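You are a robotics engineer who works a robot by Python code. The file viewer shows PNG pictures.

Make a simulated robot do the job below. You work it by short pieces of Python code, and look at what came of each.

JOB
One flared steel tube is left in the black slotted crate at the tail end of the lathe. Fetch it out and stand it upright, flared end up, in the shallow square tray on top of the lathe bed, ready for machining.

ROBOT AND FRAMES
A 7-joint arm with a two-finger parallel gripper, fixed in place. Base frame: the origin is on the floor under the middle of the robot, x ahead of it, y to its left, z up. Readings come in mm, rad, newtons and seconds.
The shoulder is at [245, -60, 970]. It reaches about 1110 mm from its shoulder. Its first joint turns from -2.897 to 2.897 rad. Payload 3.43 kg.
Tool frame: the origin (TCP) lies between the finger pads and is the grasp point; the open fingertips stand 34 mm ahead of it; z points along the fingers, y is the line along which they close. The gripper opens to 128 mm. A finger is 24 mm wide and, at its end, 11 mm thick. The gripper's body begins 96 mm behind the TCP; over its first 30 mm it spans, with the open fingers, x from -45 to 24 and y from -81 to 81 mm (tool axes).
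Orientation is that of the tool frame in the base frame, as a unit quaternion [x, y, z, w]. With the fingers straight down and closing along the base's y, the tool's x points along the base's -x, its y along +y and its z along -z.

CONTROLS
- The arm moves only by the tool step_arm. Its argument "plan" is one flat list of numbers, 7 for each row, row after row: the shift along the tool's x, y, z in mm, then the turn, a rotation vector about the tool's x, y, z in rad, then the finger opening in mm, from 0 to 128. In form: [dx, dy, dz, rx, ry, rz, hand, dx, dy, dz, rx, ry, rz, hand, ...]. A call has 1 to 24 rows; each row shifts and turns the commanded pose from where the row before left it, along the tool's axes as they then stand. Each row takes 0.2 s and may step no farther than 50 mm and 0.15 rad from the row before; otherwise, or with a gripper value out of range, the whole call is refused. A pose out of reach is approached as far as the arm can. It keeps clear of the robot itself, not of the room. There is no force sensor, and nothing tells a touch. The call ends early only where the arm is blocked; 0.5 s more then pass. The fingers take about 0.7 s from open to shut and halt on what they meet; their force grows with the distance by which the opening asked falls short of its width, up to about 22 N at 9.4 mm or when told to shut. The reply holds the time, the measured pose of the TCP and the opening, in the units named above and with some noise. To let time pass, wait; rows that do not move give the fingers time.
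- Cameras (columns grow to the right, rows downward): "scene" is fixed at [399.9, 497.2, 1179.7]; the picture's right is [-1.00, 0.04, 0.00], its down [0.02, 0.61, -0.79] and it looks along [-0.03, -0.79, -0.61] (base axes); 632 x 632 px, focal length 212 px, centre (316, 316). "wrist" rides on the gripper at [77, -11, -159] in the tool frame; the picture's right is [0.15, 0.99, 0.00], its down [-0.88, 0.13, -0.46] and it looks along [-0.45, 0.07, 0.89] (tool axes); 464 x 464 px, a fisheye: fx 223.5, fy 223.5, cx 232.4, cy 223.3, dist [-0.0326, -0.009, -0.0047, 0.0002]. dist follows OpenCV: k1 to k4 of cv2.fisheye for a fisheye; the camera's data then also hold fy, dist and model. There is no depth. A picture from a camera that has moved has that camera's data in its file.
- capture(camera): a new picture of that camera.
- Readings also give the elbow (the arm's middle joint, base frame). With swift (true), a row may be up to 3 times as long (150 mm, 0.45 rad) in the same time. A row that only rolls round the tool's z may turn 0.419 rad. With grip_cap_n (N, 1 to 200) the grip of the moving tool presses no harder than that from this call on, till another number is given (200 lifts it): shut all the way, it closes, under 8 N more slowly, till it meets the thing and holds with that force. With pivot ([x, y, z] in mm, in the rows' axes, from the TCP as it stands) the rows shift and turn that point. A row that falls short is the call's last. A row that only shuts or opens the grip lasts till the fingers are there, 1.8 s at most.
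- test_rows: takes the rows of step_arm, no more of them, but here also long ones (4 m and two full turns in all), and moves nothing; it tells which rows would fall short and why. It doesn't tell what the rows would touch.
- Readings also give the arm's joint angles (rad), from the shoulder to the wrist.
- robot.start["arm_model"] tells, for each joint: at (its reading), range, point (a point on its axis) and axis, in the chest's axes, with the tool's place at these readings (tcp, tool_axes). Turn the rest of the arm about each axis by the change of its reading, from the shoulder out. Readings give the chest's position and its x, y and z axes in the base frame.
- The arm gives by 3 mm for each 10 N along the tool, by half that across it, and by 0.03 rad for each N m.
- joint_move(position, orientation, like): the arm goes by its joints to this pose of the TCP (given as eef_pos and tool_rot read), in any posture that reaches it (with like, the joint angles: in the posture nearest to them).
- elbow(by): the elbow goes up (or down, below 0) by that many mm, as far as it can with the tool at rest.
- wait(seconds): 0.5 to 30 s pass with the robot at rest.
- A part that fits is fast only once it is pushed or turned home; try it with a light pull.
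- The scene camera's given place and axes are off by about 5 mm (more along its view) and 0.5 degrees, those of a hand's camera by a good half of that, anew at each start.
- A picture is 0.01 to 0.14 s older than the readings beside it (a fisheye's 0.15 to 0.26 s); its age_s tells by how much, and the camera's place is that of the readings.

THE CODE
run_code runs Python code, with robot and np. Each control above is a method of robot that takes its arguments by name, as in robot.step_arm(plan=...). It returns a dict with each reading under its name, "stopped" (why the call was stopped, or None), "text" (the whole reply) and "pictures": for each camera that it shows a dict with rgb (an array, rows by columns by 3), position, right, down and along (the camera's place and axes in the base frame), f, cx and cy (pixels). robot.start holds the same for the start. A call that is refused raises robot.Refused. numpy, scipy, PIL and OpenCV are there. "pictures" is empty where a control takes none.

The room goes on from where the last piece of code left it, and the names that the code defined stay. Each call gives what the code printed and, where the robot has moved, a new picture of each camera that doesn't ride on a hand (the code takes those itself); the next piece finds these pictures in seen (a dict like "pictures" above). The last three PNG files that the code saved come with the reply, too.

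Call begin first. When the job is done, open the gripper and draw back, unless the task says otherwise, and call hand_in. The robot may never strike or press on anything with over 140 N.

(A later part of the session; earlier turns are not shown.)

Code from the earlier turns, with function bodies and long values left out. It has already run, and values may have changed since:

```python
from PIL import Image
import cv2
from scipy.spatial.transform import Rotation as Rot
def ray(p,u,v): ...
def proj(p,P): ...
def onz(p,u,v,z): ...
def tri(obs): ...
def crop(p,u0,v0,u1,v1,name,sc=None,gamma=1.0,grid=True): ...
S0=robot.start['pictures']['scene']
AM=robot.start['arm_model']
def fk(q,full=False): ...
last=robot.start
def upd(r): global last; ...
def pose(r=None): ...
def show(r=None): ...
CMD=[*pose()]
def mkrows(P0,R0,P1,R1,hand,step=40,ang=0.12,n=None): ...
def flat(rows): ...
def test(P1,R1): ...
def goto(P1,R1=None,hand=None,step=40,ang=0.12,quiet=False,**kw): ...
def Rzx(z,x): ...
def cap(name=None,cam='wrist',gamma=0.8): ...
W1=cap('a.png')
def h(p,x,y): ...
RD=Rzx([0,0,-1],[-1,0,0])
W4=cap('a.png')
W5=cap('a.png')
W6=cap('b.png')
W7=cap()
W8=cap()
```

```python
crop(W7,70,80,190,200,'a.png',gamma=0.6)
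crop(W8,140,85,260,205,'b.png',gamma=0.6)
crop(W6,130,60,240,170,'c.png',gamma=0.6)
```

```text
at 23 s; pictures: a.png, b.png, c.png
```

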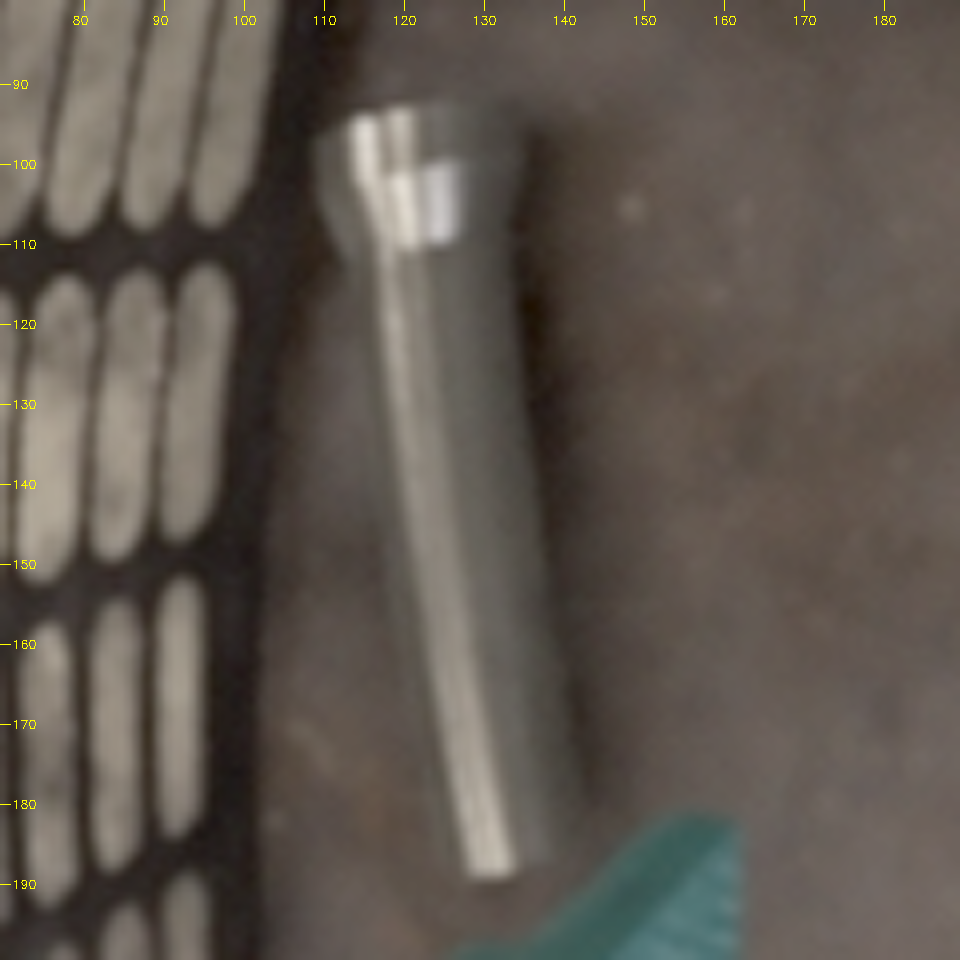

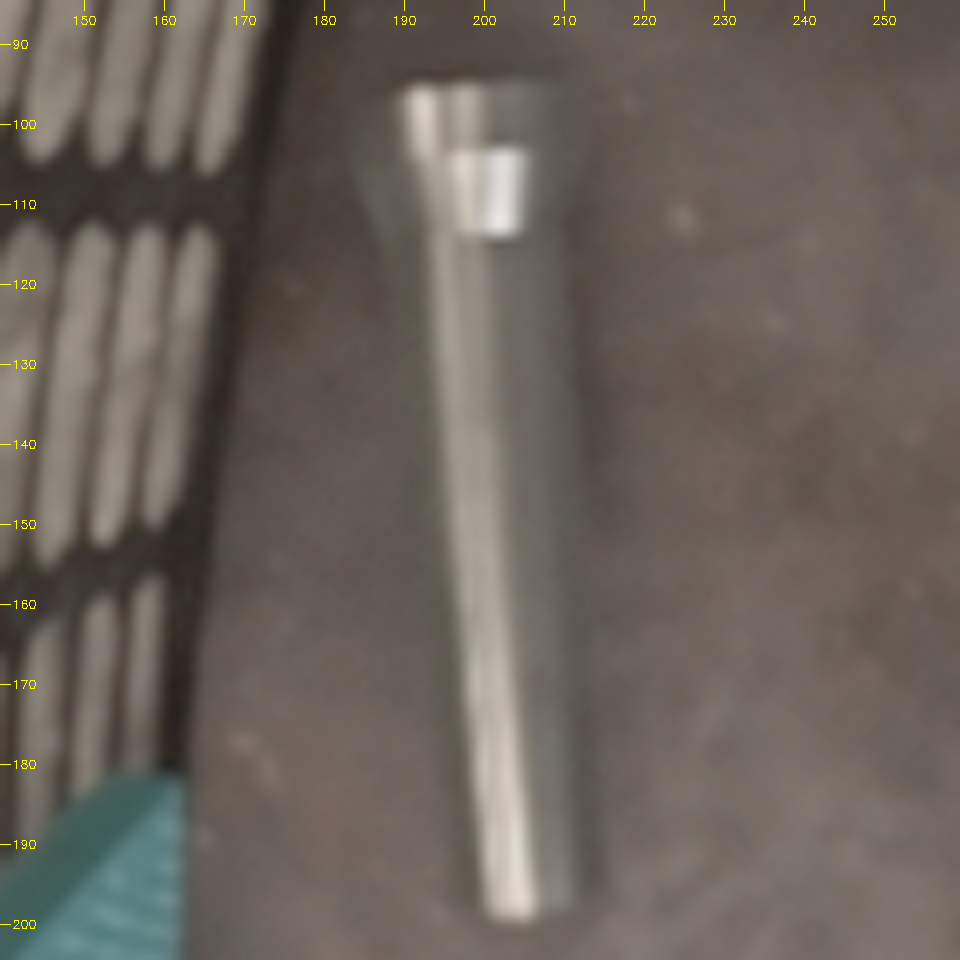

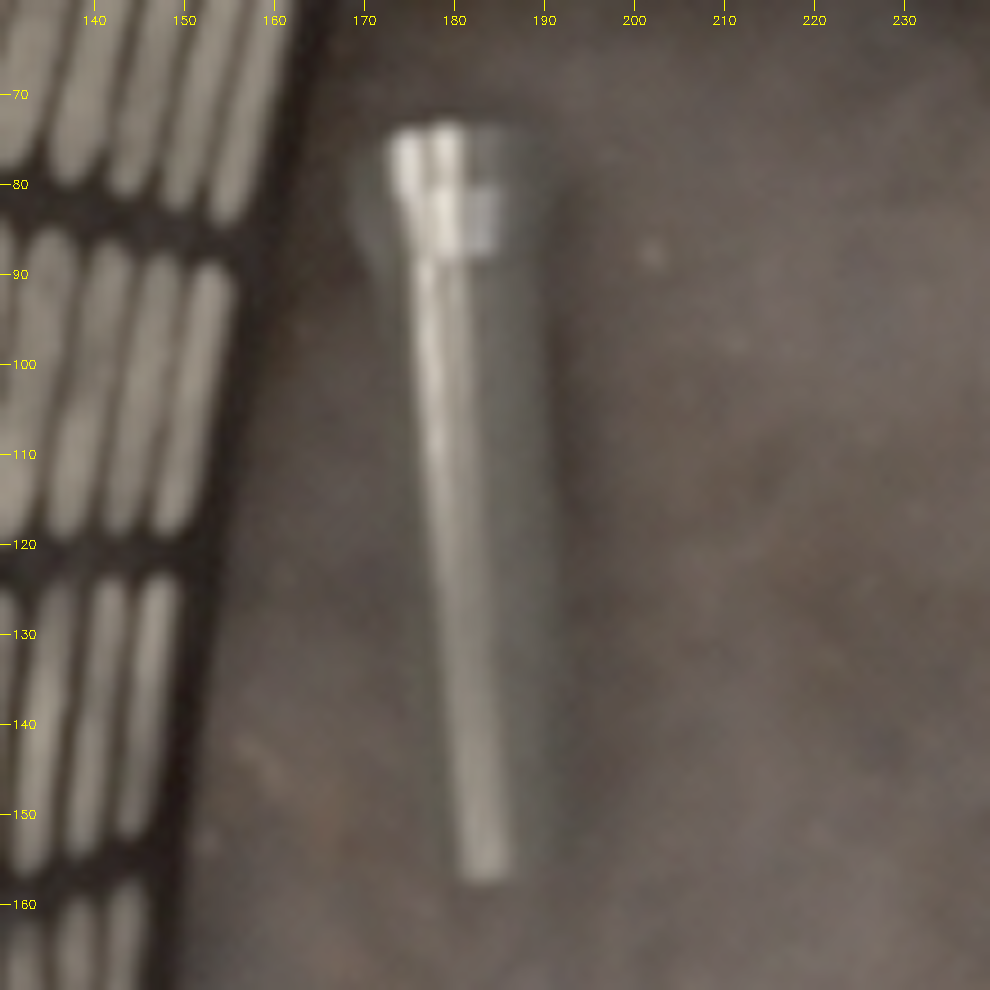

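```python
print('speck',tri([(W7,148.3,105.3),(W8,224.6,111.5),(W6,202,88)]))
print('speck2',tri([(W7,103.5,182),(W8,165,189),(W6,153,153)]))
print('flare',tri([(W7,122,95),(W8,198,96),(W6,180,75)]))
print('neck',tri([(W7,123.5,111.5),(W8,199.5,114),(W6,181,89)]))
print('plain',tri([(W7,133.5,186),(W8,205.5,197),(W6,185,155.5)]))
# slots of the -y wall
print('slot a top',tri([(W7,95.5,112.5),(W8,164.3,112.5),(W6,153,88.5)]))
print('slot a bot',tri([(W7,92,147),(W8,159,150.5),(W6,148.3,119)]))
print('slot b',tri([(W7,78.5,114),(W8,151,112.5),(W6,142,86.5)]))
print('corner floor',tri([h(W7,230,121),h(W8,369,115),h(W6,343,97)]))
print('corner floor +y',tri([h(W7,668,183),h(W8,775,235),h(W6,700,170),h(W5,620,186)]))
print('rim inner corner',tri([h(W4,459,145),h(W5,259,43)]))
print('rim inner corner+y',tri([h(W4,742,238),h(W5,772,154)]))
print('rim outer corner+y',tri([h(W4,759,230),h(W5,797,145)]))
print('far floor',tri([h(W4,416,489),h(W5,318,533)]))
```

```text
speck (array([721.561, 175.303,  61.075]), [0.5, 0.9, 1.4])
speck2 (array([874.709,  84.83 ,  66.833]), [0.5, 1.2, 1.6])
flare (array([700.626, 130.828,  88.126]), [1.4, 1.1, 1.7])
neck (array([731.289, 137.353,  86.686]), [1.7, 1.2, 1.6])
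plain (array([871.268, 163.844,  85.602]), [0.8, 1.7, 0.9])
slot a top (array([731.619,  80.718,  96.503]), [0.1, 1.0, 0.9])
slot a bot (array([796.592,  79.208,  99.512]), [0.5, 1.2, 1.7])
slot b (array([731.967,  75.043, 142.926]), [0.6, 1.2, 1.0])
corner floor (array([628.069,  94.428,  74.618]), [2.4, 1.8, 3.6])
corner floor +y (array([637.386, 494.001,  68.239]), [3.1, 3.7, 4.3, 1.8])
rim inner corner (array([583.027,  57.232, 406.307]), [0.0, 0.0])
rim inner corner+y (array([601.885, 537.205, 401.077]), [2.2, 2.2])
rim outer corner+y (array([575.259, 564.684, 410.616]), [2.1, 2.1])
far floor (array([1366.828,   54.555,   68.394]), [1.1, 1.1])
at 23 s; pictures: none, as the robot has not moved
```

```python
fk0=fk
T_=Rot.from_rotvec([0,0.0136,0]).as_matrix()
def fk(q,full=False):
    P,R,pts,axs=fk0(q,True)
    return (T_@P,T_@R,pts@T_.T,axs@T_.T) if full else (T_@P,T_@R)
for r in (robot.start,last):
    P,R,pts,_=fk(r['joint angles'],True);P0,R0,pts0,_=fk0(r['joint angles'],True);Pr,Rr=pose(r)
    print(P-Pr,Rot.from_matrix(R@Rr.T).as_rotvec(),'| raw',P0-Pr,Rot.from_matrix(R0@Rr.T).as_rotvec(),pts[3],pts0[3],r['elbow'])
F=np.array([700.6,130.8,88]);E=np.array([871.3,163.8,83.5]);ax=(E-F)/np.linalg.norm(E-F)
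def grasp(s,pitch,roll,tip=15):
    # s: distance from flare end; pitch: body leans to the flare; roll: body leans to +y
    up=np.array([0,0,1.]);up-=ax*(up@ax);up/=np.linalg.norm(up);side=np.cross(up,ax)
    u=up*np.cos(roll)+side*np.sin(roll)
    b=u*np.cos(pitch)-ax*np.sin(pitch)
    R=Rzx(-b,-ax)
    return F+ax*s+b*(34-tip),R
for s_,pi,ro in [(80,15,0),(80,15,8),(80,15,12),(65,15,12),(65,10,12),(80,20,12),(65,5,12),(90,20,8)]:
    P,R=grasp(s_,np.radians(pi),np.radians(ro));print(s_,pi,ro,P,end=' ');test(P,R)
```

```text
[ 0.794 -1.385  0.909] [-0.001 -0.    -0.001] | raw [-14.426  -1.385   5.562] [-0.001 -0.014 -0.001] [ 163.054   80.044 1391.632] [ 144.113   80.044 1393.721] [144.7, 80.2, 1395.7]
[ 0.708 -1.414 -0.303] [ 0.002  0.    -0.001] | raw [-3.363 -1.414 10.665] [ 0.003 -0.013 -0.001] [674.013 124.249 920.591] [661.431 124.249 929.672] [660.7, 122.4, 930.3]
80 15 0 [774.759 145.137 104.404] every row is in reach
80 15 8 [774.27  147.643 104.225] every row is in reach
80 15 12 [774.025 148.881 104.003] every row is in reach
65 15 12 [759.302 146.035 104.391] every row is in reach
65 10 12 [760.885 146.417 104.7  ] every row is in reach
80 20 12 [772.48  148.477 103.556] every row is in reach
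65 5 12 [762.495 146.774 104.869] every row is in reach
90 20 8 [782.534 149.17  103.514] every row is in reach
at 23 s; pictures: scene
```

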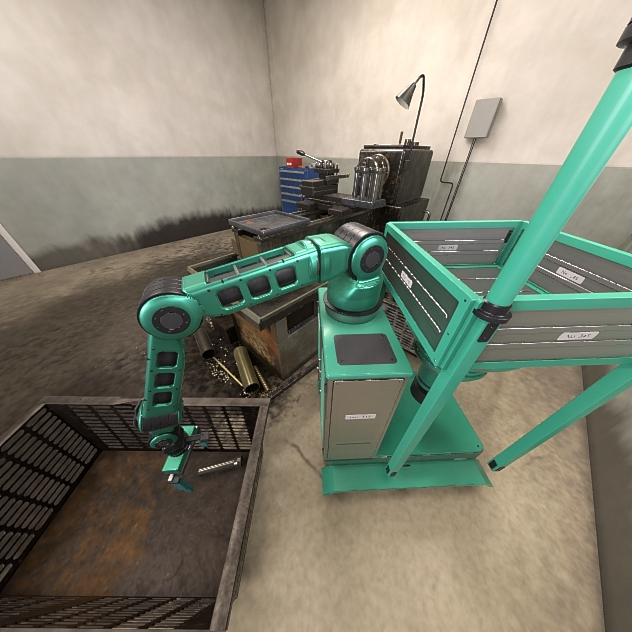

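```python
Pt,Rt=pose()
def toolcam(p,r):
    P,R=pose(r);q=dict(p);q['position']=R.T@(p['position']-P)
    for k in('right','down','along'):q[k]=R.T@p[k]
    return q
TC=toolcam(W8,last);print(TC['position'],TC['right'],TC['down'],TC['along'])
def onx(p,u,v,x):
    o,d=ray(p,u,v);return o+d*(x-o[0])/d[0]
for nm,(u,v) in dict(gL=(34,340),gR=(410,362),gL2=(60,290),gR2=(390,320),railL=(56,276),railR=(385,297),tipL=(160,183),tipR=(301,202)).items():
    print(nm,[onx(TC,u,v,x) for x in (12,24,30)])
# walls
wy=np.array([[731.6,80.7,96.5],[796.6,79.2,99.5],[732,75,142.9],[583,57.2,406.3],[1366.8,54.5,68.4],[628,90,70]])
cy=np.linalg.lstsq(np.c_[wy[:,0],wy[:,2],np.ones(6)],wy[:,1],rcond=None)[0];print(cy)
wx=np.array([[628,94,72],[637,494,68],[583,57,406],[602,537,401]])
cx=np.linalg.lstsq(np.c_[wx[:,1],wx[:,2],np.ones(4)],wx[:,0],rcond=None)[0];print(cx)
def box(x,y,z): return np.array([[a,b,c] for a in x for b in y for c in z],float)
def clear(P,R,op=60):
    parts=dict(rail=box((-45,24),(-81,81),(-96,-126)),body=box((-30,30),(-95,95),(-120,-165)),cam=box((60,102),(-35,13),(-150,-210)),
      wrist=box((-55,55),(-65,65),(-200,-300)),fing=box((-12,12),(-op/2-11,op/2+11),(34,-96)))
    out={}
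    for k,B in parts.items():
        X=B@R.T+P
        out[k]=(round((X[:,1]-(cy[0]*X[:,0]+cy[1]*X[:,2]+cy[2])).min()),round((X[:,0]-(cx[0]*X[:,1]+cx[1]*X[:,2]+cx[2])).min()),round(X[:,2].min()-66))
    return out
for s_,pi,ro in [(80,15,0),(80,15,8),(80,15,12),(80,15,16),(65,10,12),(80,10,12),(80,20,12),(90,10,16)]:
    P,R=grasp(s_,np.radians(pi),np.radians(ro),tip=12);print(s_,pi,ro,P,clear(P,R,50))
```

```text
[  75.647  -11.714 -158.177] [ 0.147  0.989 -0.   ] [-0.881  0.13  -0.454] [-0.449  0.067  0.891]
gL [array([  12.   ,  -71.226, -140.074]), array([  24.   ,  -60.005, -143.487]), array([  30.   ,  -54.395, -145.193])]
gR [array([  12.   ,   72.922, -138.294]), array([  24.   ,   56.965, -142.043]), array([  30.   ,   48.986, -143.917])]
gL2 [array([  12.   ,  -73.111, -111.992]), array([  24.   ,  -61.535, -120.7  ]), array([  30.   ,  -55.747, -125.054])]
gR2 [array([  12.   ,   73.05 , -110.999]), array([  24.   ,   57.068, -119.894]), array([  30.   ,   49.078, -124.341])]
railL [array([  12.   ,  -80.496, -105.321]), array([  24.   ,  -67.528, -115.286]), array([  30.   ,  -61.044, -120.269])]
railR [array([ 12.   ,  79.543, -94.535]), array([  24.   ,   62.338, -106.534]), array([  30.   ,   53.735, -112.533])]
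tipL [array([ 12.   , -68.4  ,  29.292]), array([ 24.   , -57.712,  -6.054]), array([ 30.   , -52.369, -23.726])]
tipR [array([12.   , 62.97 , 30.792]), array([24.   , 48.889, -4.836]), array([ 30.   ,  41.849, -22.65 ])]
[ -0.047  -0.102 125.831]
[  0.031  -0.12  631.699]
80 15 0 [774.071 145.003 107.321] {'rail': (-14, 95, 129), 'body': (-28, 82, 151), 'cam': (13, 25, 163), 'wrist': (-2, 49, 223), 'fing': (27, 120, 5)}
80 15 8 [773.504 147.906 107.114] {'rail': (2, 90, 117), 'body': (-8, 75, 137), 'cam': (33, 18, 160), 'wrist': (27, 39, 212), 'fing': (26, 116, 1)}
80 15 12 [773.22  149.339 106.856] {'rail': (11, 87, 110), 'body': (2, 71, 128), 'cam': (43, 15, 158), 'wrist': (41, 33, 205), 'fing': (26, 114, -2)}
80 15 16 [772.938 150.75  106.498] {'rail': (20, 84, 103), 'body': (12, 68, 120), 'cam': (53, 11, 154), 'wrist': (56, 28, 197), 'fing': (26, 112, -4)}
65 10 12 [760.331 146.935 107.602] {'rail': (11, 84, 114), 'body': (3, 72, 134), 'cam': (46, 19, 169), 'wrist': (45, 45, 214), 'fing': (22, 109, -1)}
80 10 12 [775.053 149.781 107.214] {'rail': (15, 99, 114), 'body': (6, 87, 133), 'cam': (49, 33, 169), 'wrist': (48, 60, 213), 'fing': (26, 124, -1)}
80 20 12 [771.432 148.871 106.339] {'rail': (7, 75, 105), 'body': (-3, 56, 123), 'cam': (36, -3, 145), 'wrist': (34, 7, 195), 'fing': (26, 104, -2)}
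90 10 16 [784.58  153.118 106.59 ] {'rail': (26, 106, 106), 'body': (19, 93, 124), 'cam': (62, 39, 165), 'wrist': (65, 64, 205), 'fing': (28, 131, -3)}
at 23 s; pictures: none, as the robot has not moved
```

```python
PG,RG=grasp(84,np.radians(10),np.radians(11),tip=11)
print(PG,clear(PG,RG,54))
pre=PG-RG[:,2]*70
print(clear(pre,RG,54))
goto(PG-RG[:,2]*150,RG,hand=54,step=25,ang=0.06)
goto(pre,RG,step=20)
robot.wait(seconds=0.5)
W9=cap()
def tubepts(F,E,r=16.5,rf=22.5,n=24):
    a=(E-F)/np.linalg.norm(E-F);u=np.cross(a,[0.1,0.9,0.3]);u/=np.linalg.norm(u);v=np.cross(a,u)
    L=np.linalg.norm(E-F);out=[]
    for s_,rr in [(0,rf),(14,rf),(30,r),(L/2,r),(L,r)]:
        out.append(np.array([F+a*s_+rr*(u*np.cos(t)+v*np.sin(t)) for t in np.linspace(0,2*np.pi,n)]))
    return out
def overlay(p,curves,box_,name,gamma=0.6):
    u0,v0,u1,v1=box_;sc=max(1,int(1000/max(u1-u0,v1-v0)))
    crop(p,*box_,name,sc=sc,gamma=gamma);im=np.array(Image.open(name))
    for c in curves:
        uv=(proj(p,c)-[u0,v0]+0.5)*sc
        cv2.polylines(im,[uv.astype(np.int32)],False,(255,0,0),1)
    Image.fromarray(im).save(name)
overlay(W9,tubepts(F,E),(120,50,360,290),'a.png')
crop(W9,0,0,464,464,'b.png',sc=2,gamma=0.7)
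```

```text
[778.87  150.333 108.157] {'rail': (14, 103, 116), 'body': (5, 91, 136), 'cam': (48, 38, 171), 'wrist': (45, 65, 216), 'fing': (25, 128, 0)}
{'rail': (31, 99, 184), 'body': (22, 87, 204), 'cam': (65, 33, 238), 'wrist': (63, 60, 284), 'fing': (42, 123, 68)}
t 24.4 P [751.3 173.7 255.7] x [-0.964 -0.224 -0.146] z [ 0.182 -0.152 -0.971] grip 54.0 stopped None 
  q [-0.611, 1.621, -0.049, 1.44, 0.192, 0.007, 0.394] elbow [616.1, 199.9, 906.7]
  err [-0.338 -0.077  1.911] [0.003 0.    0.004]
t 25.7 P [765.7 161.5 177.9] x [-0.964 -0.224 -0.146] z [ 0.182 -0.152 -0.971] grip 54.0 stopped None 
  q [-0.581, 1.81, -0.063, 1.18, 0.18, 0.073, 0.367] elbow [605.7, 175.9, 823.9]
  err [-0.462  0.226  1.781] [0.003 0.    0.004]
at 26 s; pictures: scene, a.png, b.png
```

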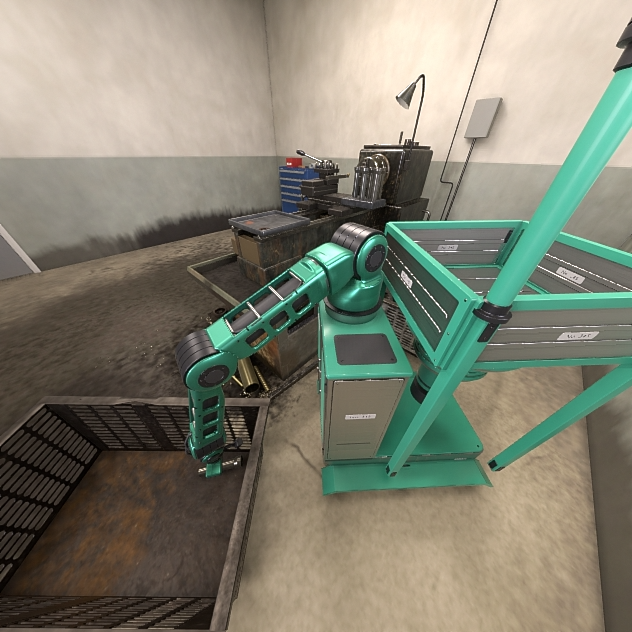

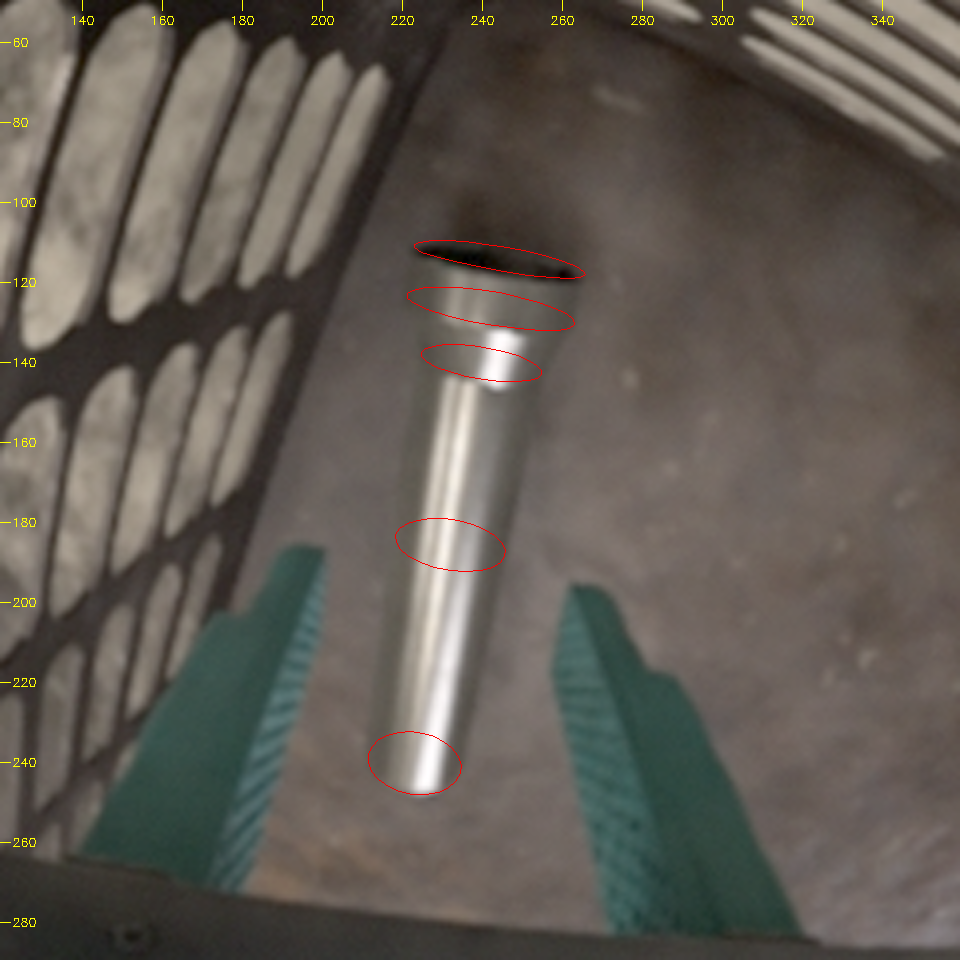

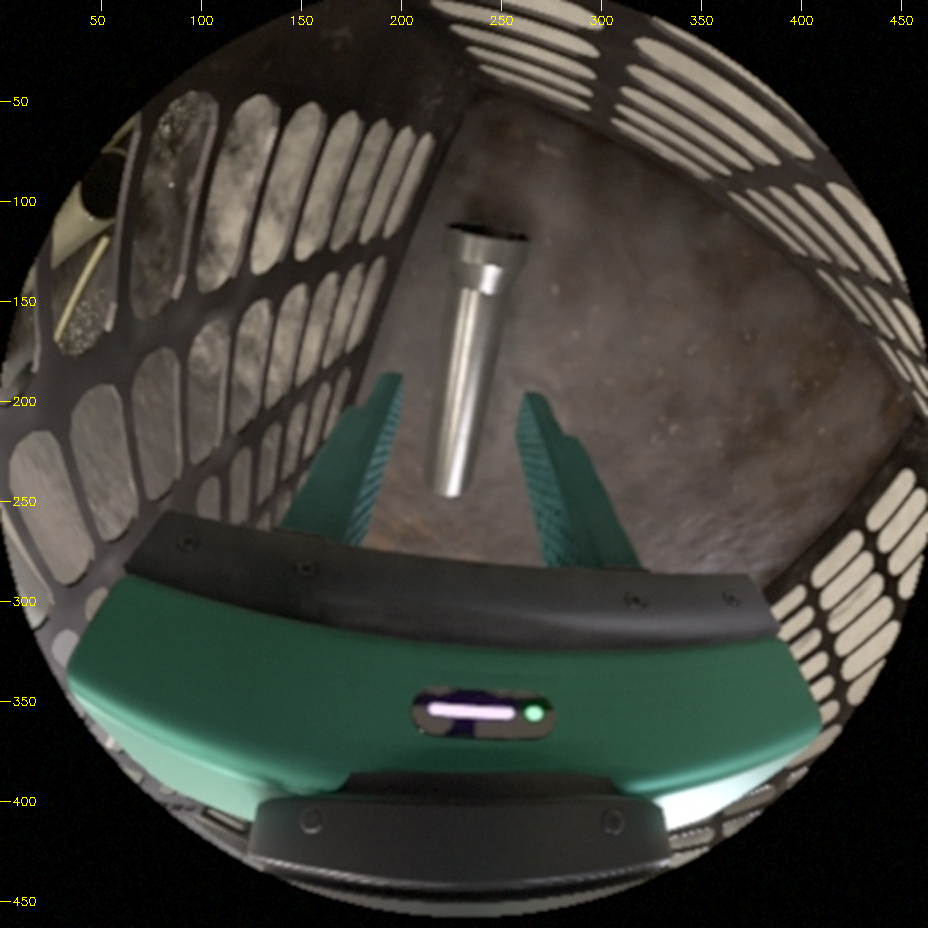

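```python
print('speck',tri([(W7,148.3,105.3),(W8,224.6,111.5),(W6,202,88),(W9,277,144)]))
TC=toolcam(W9,last)
print(proj(TC,[[12,-27,34],[12,27,34],[8,-27,34],[8,27,34],[12,-38,34],[12,38,34]]))
print([onx(TC,u,v,24) for u,v in [(62,285),(376,288),(84,256)]])
PG,RG=grasp(84,np.radians(10),np.radians(8),tip=12)
print(PG,clear(PG,RG,50))
goto(PG-RG[:,2]*30,RG,hand=50,step=12,ang=0.03)
robot.wait(seconds=0.5)
W10=cap()
overlay(W10,tubepts(F,E),(120,50,360,290),'a.png')
crop(W10,0,0,464,464,'b.png',sc=2,gamma=0.7)
```

```text
speck (array([721.996, 176.   ,  64.51 ]), [0.3, 1.5, 1.2, 0.7])
[[205.336 186.349]
 [263.884 194.514]
 [204.891 190.473]
 [263.042 198.516]
 [193.433 184.899]
 [275.329 196.31 ]]
[array([  24.   ,  -62.382, -118.437]), array([  24.   ,   60.433, -100.53 ]), array([  24.   ,  -62.558, -100.577])]
[779.269 149.079 107.373] {'rail': (7, 106, 121), 'body': (-3, 94, 141), 'cam': (40, 41, 172), 'wrist': (34, 69, 220), 'fing': (27, 130, 1)}
t 27.5 P [775.  152.1 137.7] x [-0.965 -0.214 -0.149] z [ 0.176 -0.112 -0.978] grip 49.9 stopped None 
  q [-0.532, 1.908, -0.073, 1.038, 0.127, 0.091, 0.333] elbow [605.4, 147.6, 781.4]
  err [ 0.882 -0.172  0.945] [-0.006 -0.004  0.002]
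at 28 s; pictures: scene, a.png, b.png
```

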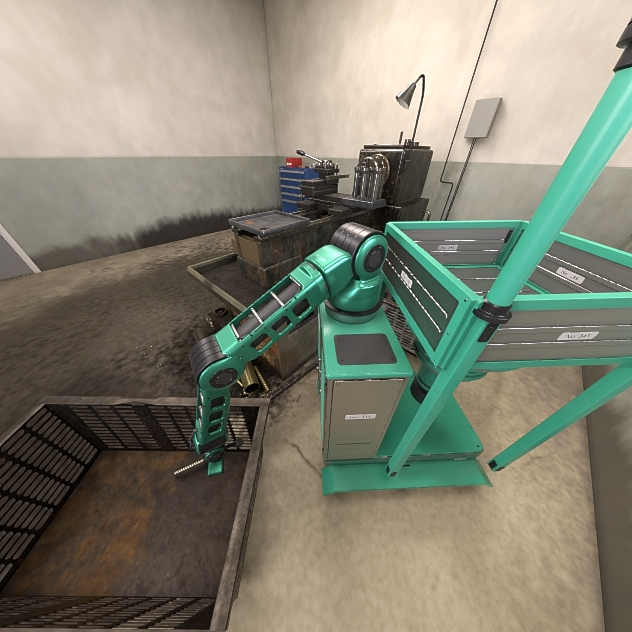

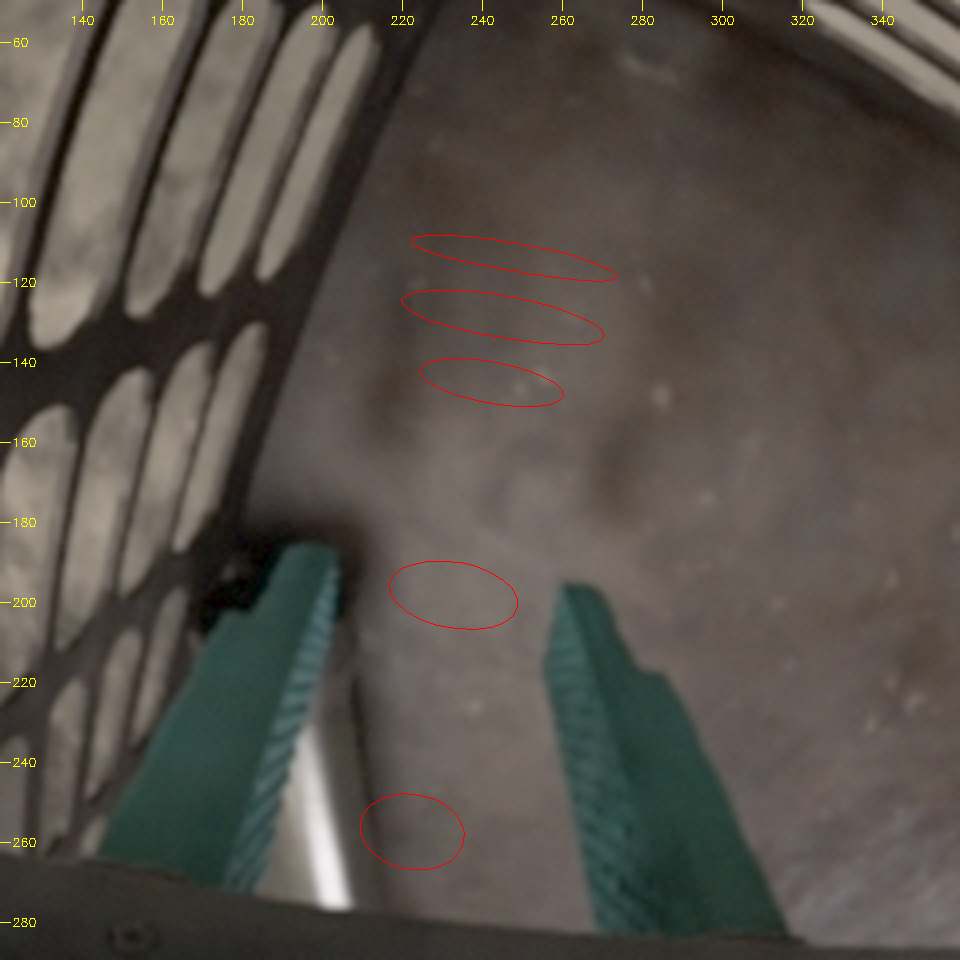

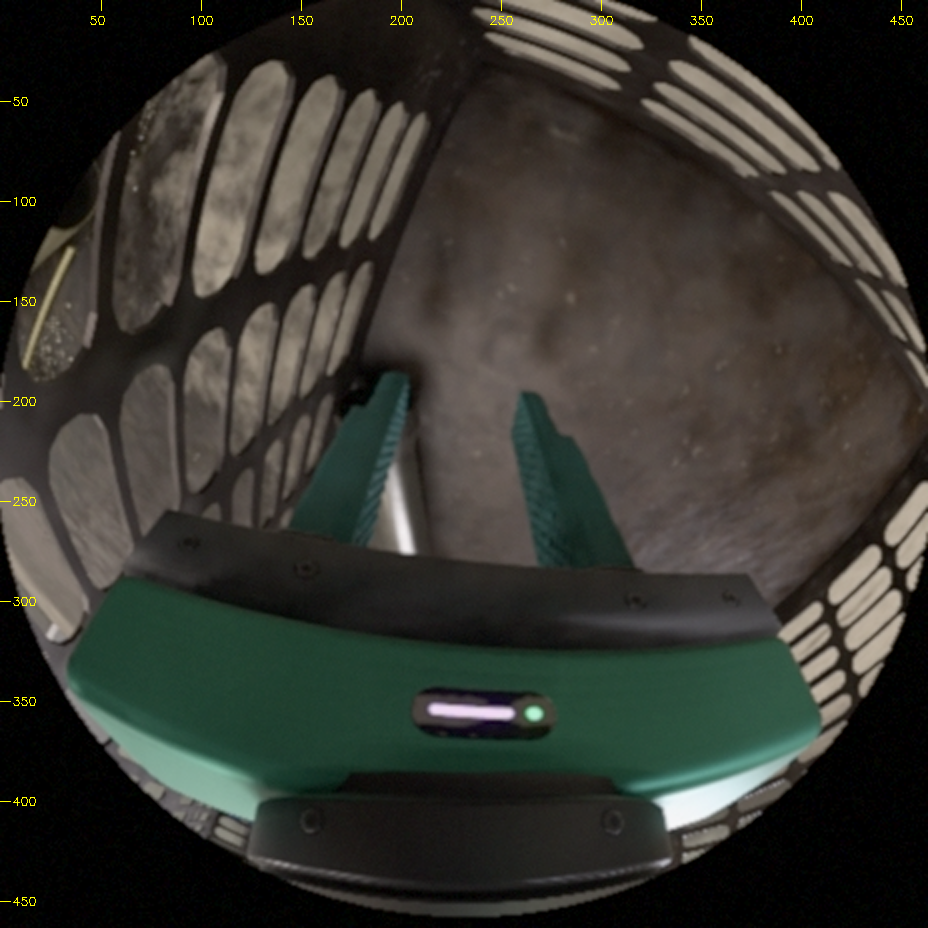

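```python
print(last['text'])
goto(CMD[0]-RG[:,2]*80,RG,step=20)
goto([850,200,260],RD,step=25,ang=0.06)
robot.wait(seconds=1)
W11=cap()
crop(W11,0,0,464,464,'a.png',sc=2,gamma=0.7)
goto([850,310,260],RD,step=25,ang=0.06)
robot.wait(seconds=1)
W12=cap()
crop(W12,0,0,464,464,'b.png',sc=2,gamma=0.7)
```

```text
time_s: 27.5
eef_pos: [775.0, 152.1, 137.7]
tool_rot: [-0.103, 0.989, -0.065, 0.082]
grip_width: 49.9
joint angles: [-0.532, 1.908, -0.073, 1.038, 0.127, 0.091, 0.333]
elbow: [605.4, 147.6, 781.4]
joints allow a turn about the tool's z of: [3.491, -4.014]
chest position: [258.1, -0.8, 966.3]
chest axes: [[0.9999, 0.0, -0.0138], [0.0, 1.0, 0.0], [0.0138, 0.0, 0.9999]]
t 29.5 P [759.5 159.7 218.9] x [-0.965 -0.215 -0.151] z [ 0.178 -0.111 -0.978] grip 49.9 stopped None 
  q [-0.555, 1.7, -0.051, 1.353, 0.145, -0.014, 0.351] elbow [627.2, 172.5, 872.7]
  err [-0.884 -1.084  3.794] [-0.006 -0.006  0.002]
t 30.9 P [850.8 199.7 263. ] x [-1.    -0.004  0.   ] z [ 0.    -0.006 -1.   ] grip 49.9 stopped None 
  q [-0.403, 1.686, 0.024, 1.031, 0.04, 0.415, 0.38] elbow [657.8, 117.9, 876.2]
  err [ 0.8 -0.3  3. ] [-0.006  0.     0.004]
t 33.2 P [850.2 309.5 262.5] x [-1.    -0.002  0.002] z [-0.002 -0.004 -1.   ] grip 49.9 stopped None 
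  q [-0.536, 1.791, 0.08, 0.73, 0.106, 0.607, 0.454] elbow [617.6, 165.4, 830.4]
  err [ 0.2 -0.5  2.5] [-0.004  0.002  0.002]
at 34 s; pictures: scene, a.png, b.png
```

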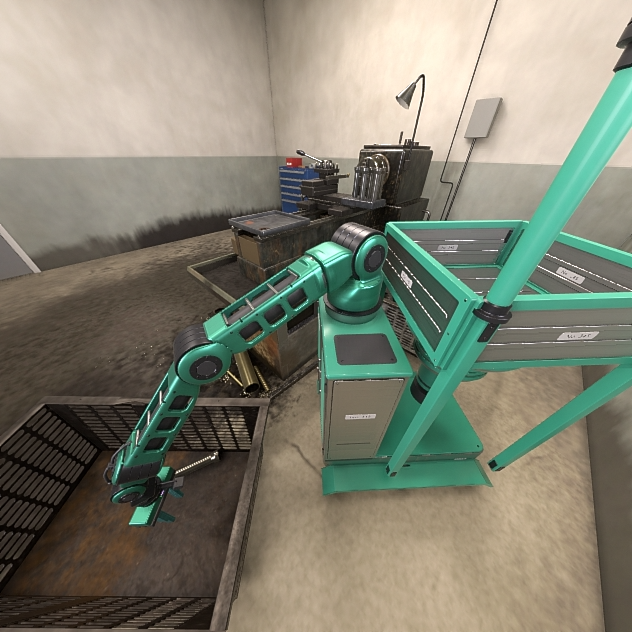

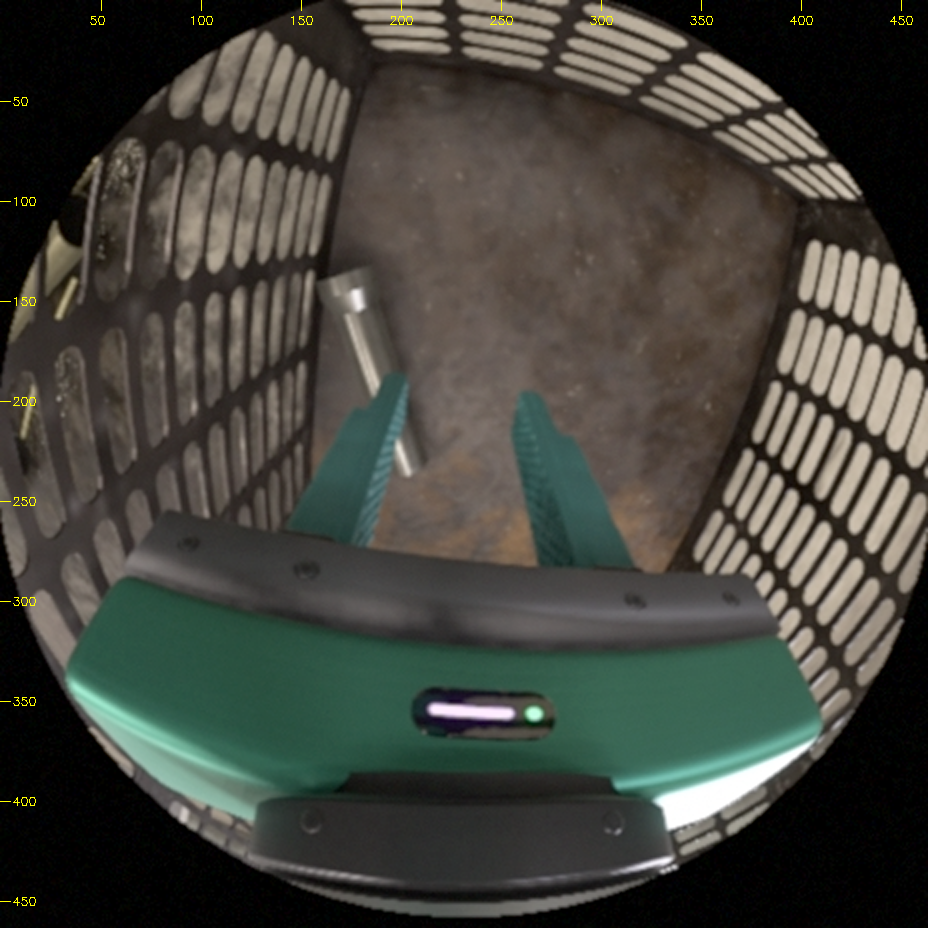

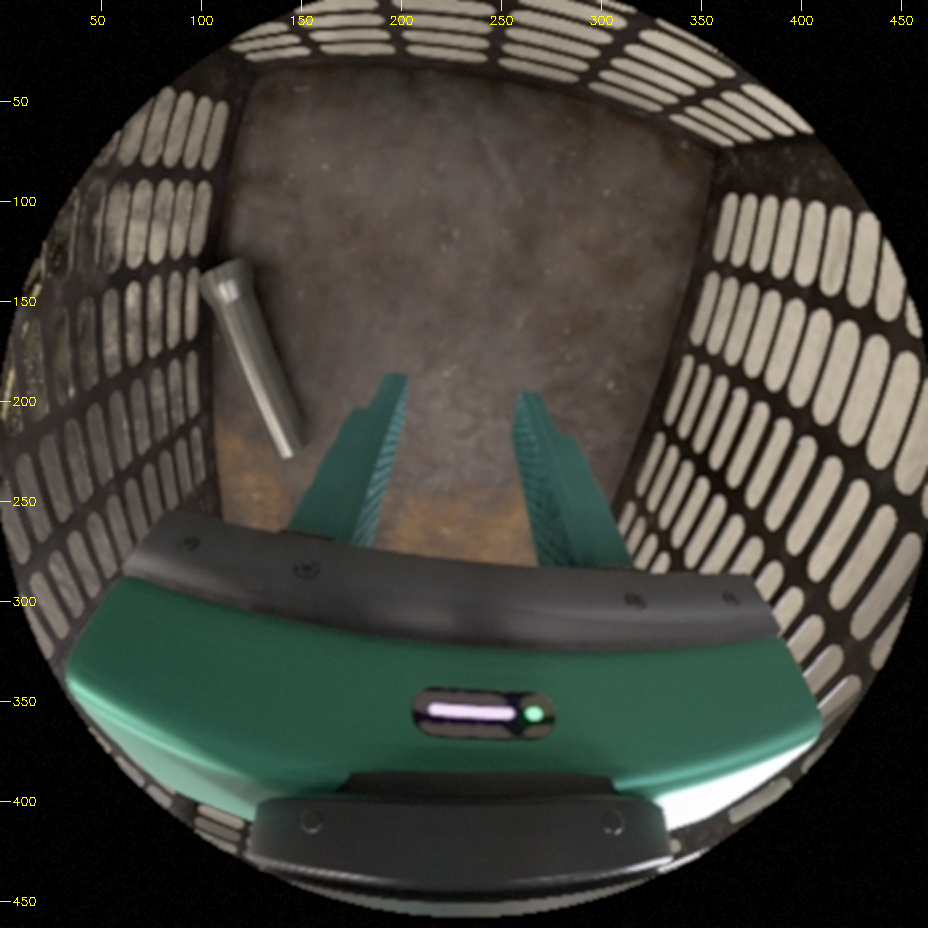

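```python
F2,e1=tri([h(W11,344,275),h(W12,222,267)]);E2,e2=tri([h(W11,413,466),h(W12,293,450)])
print(F2,e1,E2,e2,np.linalg.norm(E2-F2))
for p_,a,b in[(W11,(344,275),(413,466)),(W12,(222,267),(293,450))]:
    print(onz(p_,*h(p_,*a)[1:],88),onz(p_,*h(p_,*b)[1:],83))
robot.wait(seconds=2)
W13=cap()
overlay(W11,tubepts(F2,E2),(130,120,260,250),'a.png')
overlay(W13,tubepts(F2,E2),(70,115,200,245),'b.png')
```

```text
[810.403 100.583  82.346] [2.0, 2.0] [969.183 172.155  84.24 ] [0.1, 0.1] 174.1753896396166
[811.725 101.92   88.   ] [969.738 172.098  83.   ]
[807.837 104.108  88.   ] [970.07  171.661  83.   ]
at 36 s; pictures: scene, a.png, b.png
```

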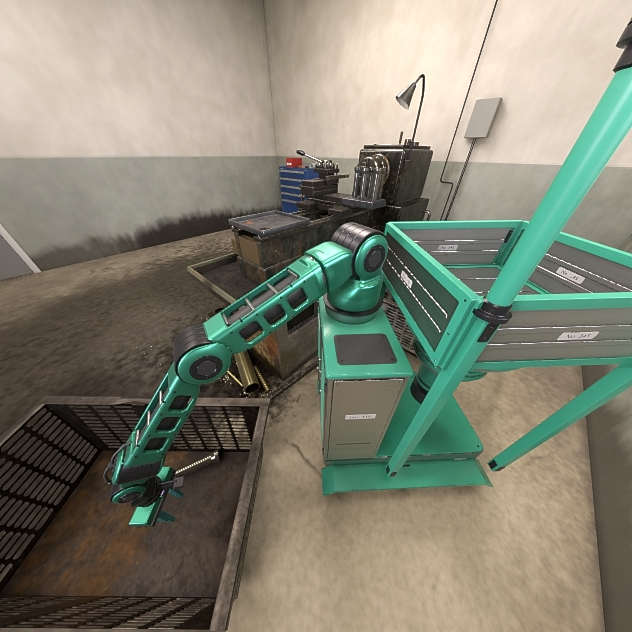

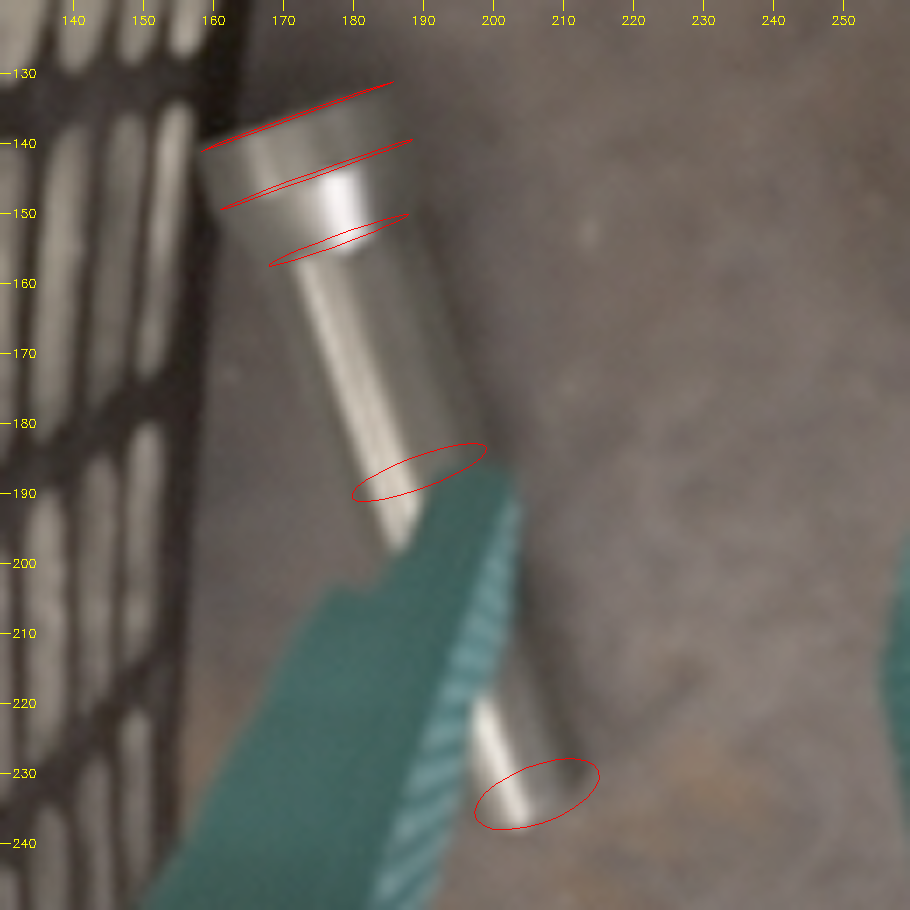

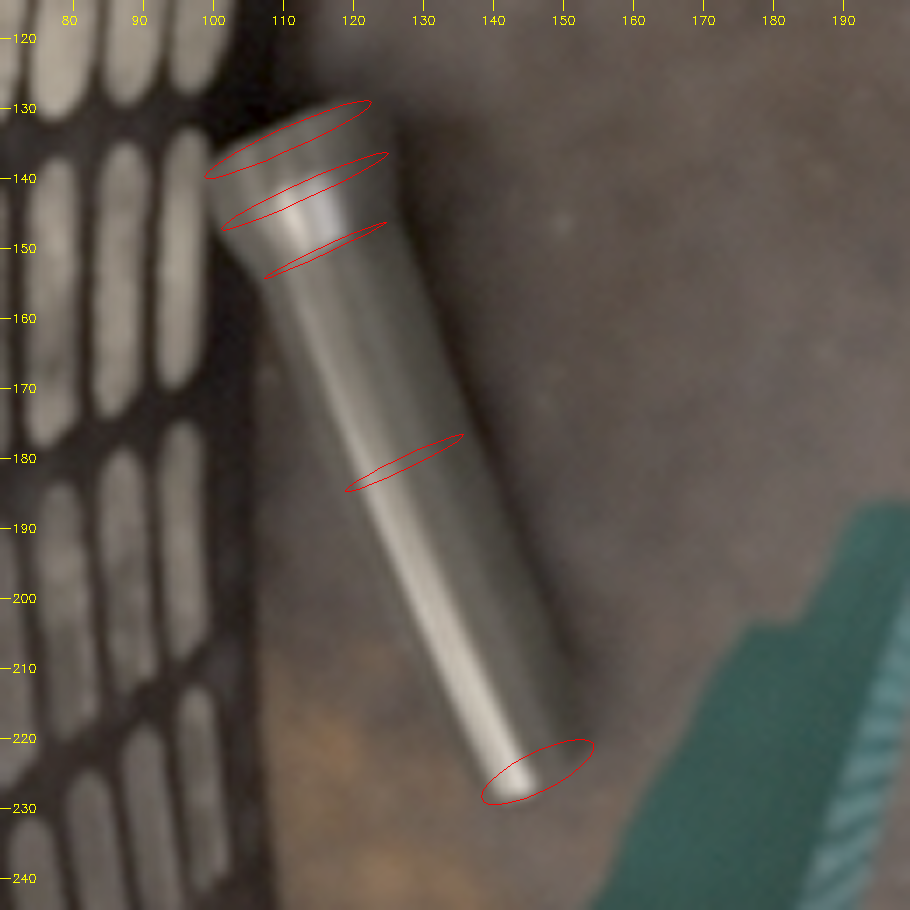

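```python
from scipy.optimize import least_squares
F=np.array([809.,103,88]);E=np.array([970.,172,82.5]);ax=(E-F)/np.linalg.norm(E-F)
RNG=np.array(AM['range'])
def ik(P,R,q0=None,w=200):
    q0=np.array(q0 if q0 is not None else [-0.4,2.0,0,0.6,0.1,0.1,0.2]);q0=np.clip(q0,RNG[:,0]+1e-3,RNG[:,1]-1e-3)
    def f(q):
        p,r=fk(q);return np.r_[p-P,w*Rot.from_matrix(r@R.T).as_rotvec(),0.3*(q-q0)]
    s=least_squares(f,q0,bounds=(RNG[:,0],RNG[:,1]));return s.x,np.linalg.norm(s.fun[:6])
def clear(P,R,op=50):
    hw=max(64,op/2+17)
    parts=dict(rail=box((-45,24),(-hw,hw),(-96,-126)),body=box((-45,30),(-66,66),(-120,-165)),cam=box((60,102),(-35,13),(-150,-210)),
      wrist=box((-55,55),(-65,65),(-200,-300)),tip=box((-12,12),(-op/2-11,op/2+11),(34,0)),fing=box((-12,12),(-op/2-18,op/2+18),(0,-96)))
    out={}
    for k,B in parts.items():
        X=B@R.T+P
        out[k]=(round((X[:,1]-(cy[0]*X[:,0]+cy[1]*X[:,2]+cy[2])).min()),round(X[:,2].min()-65))
    return out
for s_ in (40,50,60,70,85):
  for pi,ro in [(15,15),(22,15),(22,22),(30,20)]:
    P,R=grasp(s_,np.radians(pi),np.radians(ro),tip=10);q,e=ik(P,R);print(s_,pi,ro,P,round(e,1),q,clear(P,R,44))
```

```text
40 15 15 [838.324 122.095 109.321] 0.0 [-0.498  2.057 -0.128  0.761  0.184  0.114  0.087] {'rail': (2, 113), 'body': (3, 134), 'cam': (-1, 160), 'wrist': (9, 204), 'tip': (6, 1), 'fing': (7, 31)}
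40 22 15 [835.839 120.769 108.51 ] 0.0 [-0.506  2.047 -0.123  0.864  0.2   -0.097  0.108] {'rail': (-6, 106), 'body': (-7, 125), 'cam': (-15, 142), 'wrist': (-7, 190), 'tip': (6, 0), 'fing': (5, 29)}
40 22 22 [834.8   123.126 107.649] 7.4 [-0.508  2.059 -0.002  0.835  0.378 -0.099 -0.008] {'rail': (7, 95), 'body': (8, 113), 'cam': (-1, 136), 'wrist': (15, 175), 'tip': (6, -3), 'fing': (9, 24)}
40 30 20 [832.487 120.8   106.643] 6.9 [-0.448  2.059  0.051  0.918  0.36  -0.34  -0.062] {'rail': (-7, 89), 'body': (-8, 105), 'cam': (-21, 116), 'wrist': (-11, 161), 'tip': (7, -3), 'fing': (6, 23)}
50 15 15 [847.51  126.032 109.007] 3.3 [-0.463  2.059 -0.058  0.728  0.224  0.12  -0.001] {'rail': (7, 112), 'body': (7, 133), 'cam': (3, 159), 'wrist': (13, 203), 'tip': (10, 1), 'fing': (12, 31)}
50 22 15 [845.026 124.706 108.197] 0.0 [-0.497  2.059 -0.117  0.816  0.202 -0.065  0.089] {'rail': (-2, 106), 'body': (-3, 125), 'cam': (-10, 142), 'wrist': (-3, 189), 'tip': (10, 0), 'fing': (10, 29)}
50 22 22 [843.987 127.063 107.335] 10.6 [-0.504  2.059 -0.008  0.813  0.364 -0.08  -0.017] {'rail': (12, 94), 'body': (13, 113), 'cam': (4, 136), 'wrist': (19, 175), 'tip': (11, -3), 'fing': (14, 24)}
50 30 20 [841.673 124.737 106.329] 9.3 [-0.446  2.059  0.047  0.893  0.347 -0.315 -0.072] {'rail': (-2, 88), 'body': (-4, 105), 'cam': (-17, 116), 'wrist': (-6, 161), 'tip': (11, -3), 'fing': (10, 22)}
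60 15 15 [856.697 129.97  108.693] 7.5 [-0.459  2.059 -0.062  0.709  0.214  0.132 -0.004] {'rail': (11, 112), 'body': (11, 133), 'cam': (8, 159), 'wrist': (17, 203), 'tip': (14, 1), 'fing': (16, 31)}
60 22 15 [854.213 128.643 107.883] 3.0 [-0.44   2.059 -0.009  0.781  0.249 -0.065 -0.045] {'rail': (3, 105), 'body': (2, 125), 'cam': (-6, 142), 'wrist': (2, 189), 'tip': (15, 0), 'fing': (14, 29)}
60 22 22 [853.173 131.001 107.021] 13.9 [-0.499  2.059 -0.013  0.792  0.351 -0.062 -0.025] {'rail': (16, 94), 'body': (17, 112), 'cam': (8, 135), 'wrist': (24, 174), 'tip': (15, -4), 'fing': (18, 23)}
60 30 20 [850.86  128.674 106.015] 12.0 [-0.444  2.059  0.043  0.869  0.335 -0.291 -0.082] {'rail': (2, 88), 'body': (0, 105), 'cam': (-12, 116), 'wrist': (-2, 160), 'tip': (15, -4), 'fing': (15, 22)}
70 15 15 [865.884 133.907 108.379] 11.8 [-0.456  2.059 -0.066  0.691  0.203  0.143 -0.008] {'rail': (15, 112), 'body': (16, 133), 'cam': (12, 159), 'wrist': (22, 203), 'tip': (19, 0), 'fing': (20, 30)}
70 22 15 [863.4   132.58  107.569] 6.9 [-0.437  2.059 -0.013  0.76   0.237 -0.046 -0.051] {'rail': (7, 105), 'body': (6, 124), 'cam': (-2, 141), 'wrist': (6, 189), 'tip': (19, -1), 'fing': (18, 28)}
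70 22 22 [862.36  134.938 106.707] 17.4 [-0.495  2.059 -0.019  0.771  0.338 -0.045 -0.033] {'rail': (20, 94), 'body': (21, 112), 'cam': (12, 135), 'wrist': (28, 174), 'tip': (19, -4), 'fing': (22, 23)}
70 30 20 [860.047 132.611 105.701] 14.9 [-0.441  2.059  0.039  0.846  0.323 -0.267 -0.091] {'rail': (6, 88), 'body': (5, 104), 'cam': (-8, 115), 'wrist': (2, 160), 'tip': (20, -4), 'fing': (19, 22)}
85 15 15 [879.665 139.813 107.909] 18.7 [-0.45   2.059 -0.072  0.666  0.189  0.157 -0.012] {'rail': (22, 111), 'body': (22, 132), 'cam': (18, 158), 'wrist': (28, 202), 'tip': (25, 0), 'fing': (27, 30)}
85 22 15 [877.181 138.486 107.098] 13.1 [-0.432  2.059 -0.02   0.73   0.221 -0.021 -0.057] {'rail': (14, 105), 'body': (12, 124), 'cam': (5, 141), 'wrist': (13, 188), 'tip': (26, -1), 'fing': (25, 28)}
85 22 22 [876.141 140.844 106.236] 23.1 [-0.489  2.059 -0.027  0.742  0.318 -0.023 -0.043] {'rail': (27, 93), 'body': (28, 112), 'cam': (19, 135), 'wrist': (34, 174), 'tip': (26, -5), 'fing': (29, 22)}
85 30 20 [873.828 138.517 105.23 ] 19.7 [-0.438  2.059  0.032  0.812  0.305 -0.235 -0.104] {'rail': (13, 87), 'body': (11, 104), 'cam': (-2, 115), 'wrist': (9, 159), 'tip': (26, -5), 'fing': (25, 21)}
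at 36 s; pictures: none, as the robot has not moved
```

```python
P0,R0=pose(robot.start)
cur=[]
for z in (34,0,-96,-126,-160,-200,-251,-300):
    cur.append(np.array([[x,0,z] for x in (-100,100)])@R0.T+P0)
for x in (-100,-50,0,50,100):
    cur.append(np.array([[x,0,z] for z in (34,-320)])@R0.T+P0)
overlay(S0,cur,(270,0,400,200),'a.png',gamma=0.8)
crop(W11,60,60,200,260,'b.png',gamma=0.6)
crop(W13,0,60,140,260,'c.png',gamma=0.6)
```

```text
at 36 s; pictures: a.png, b.png, c.png
```

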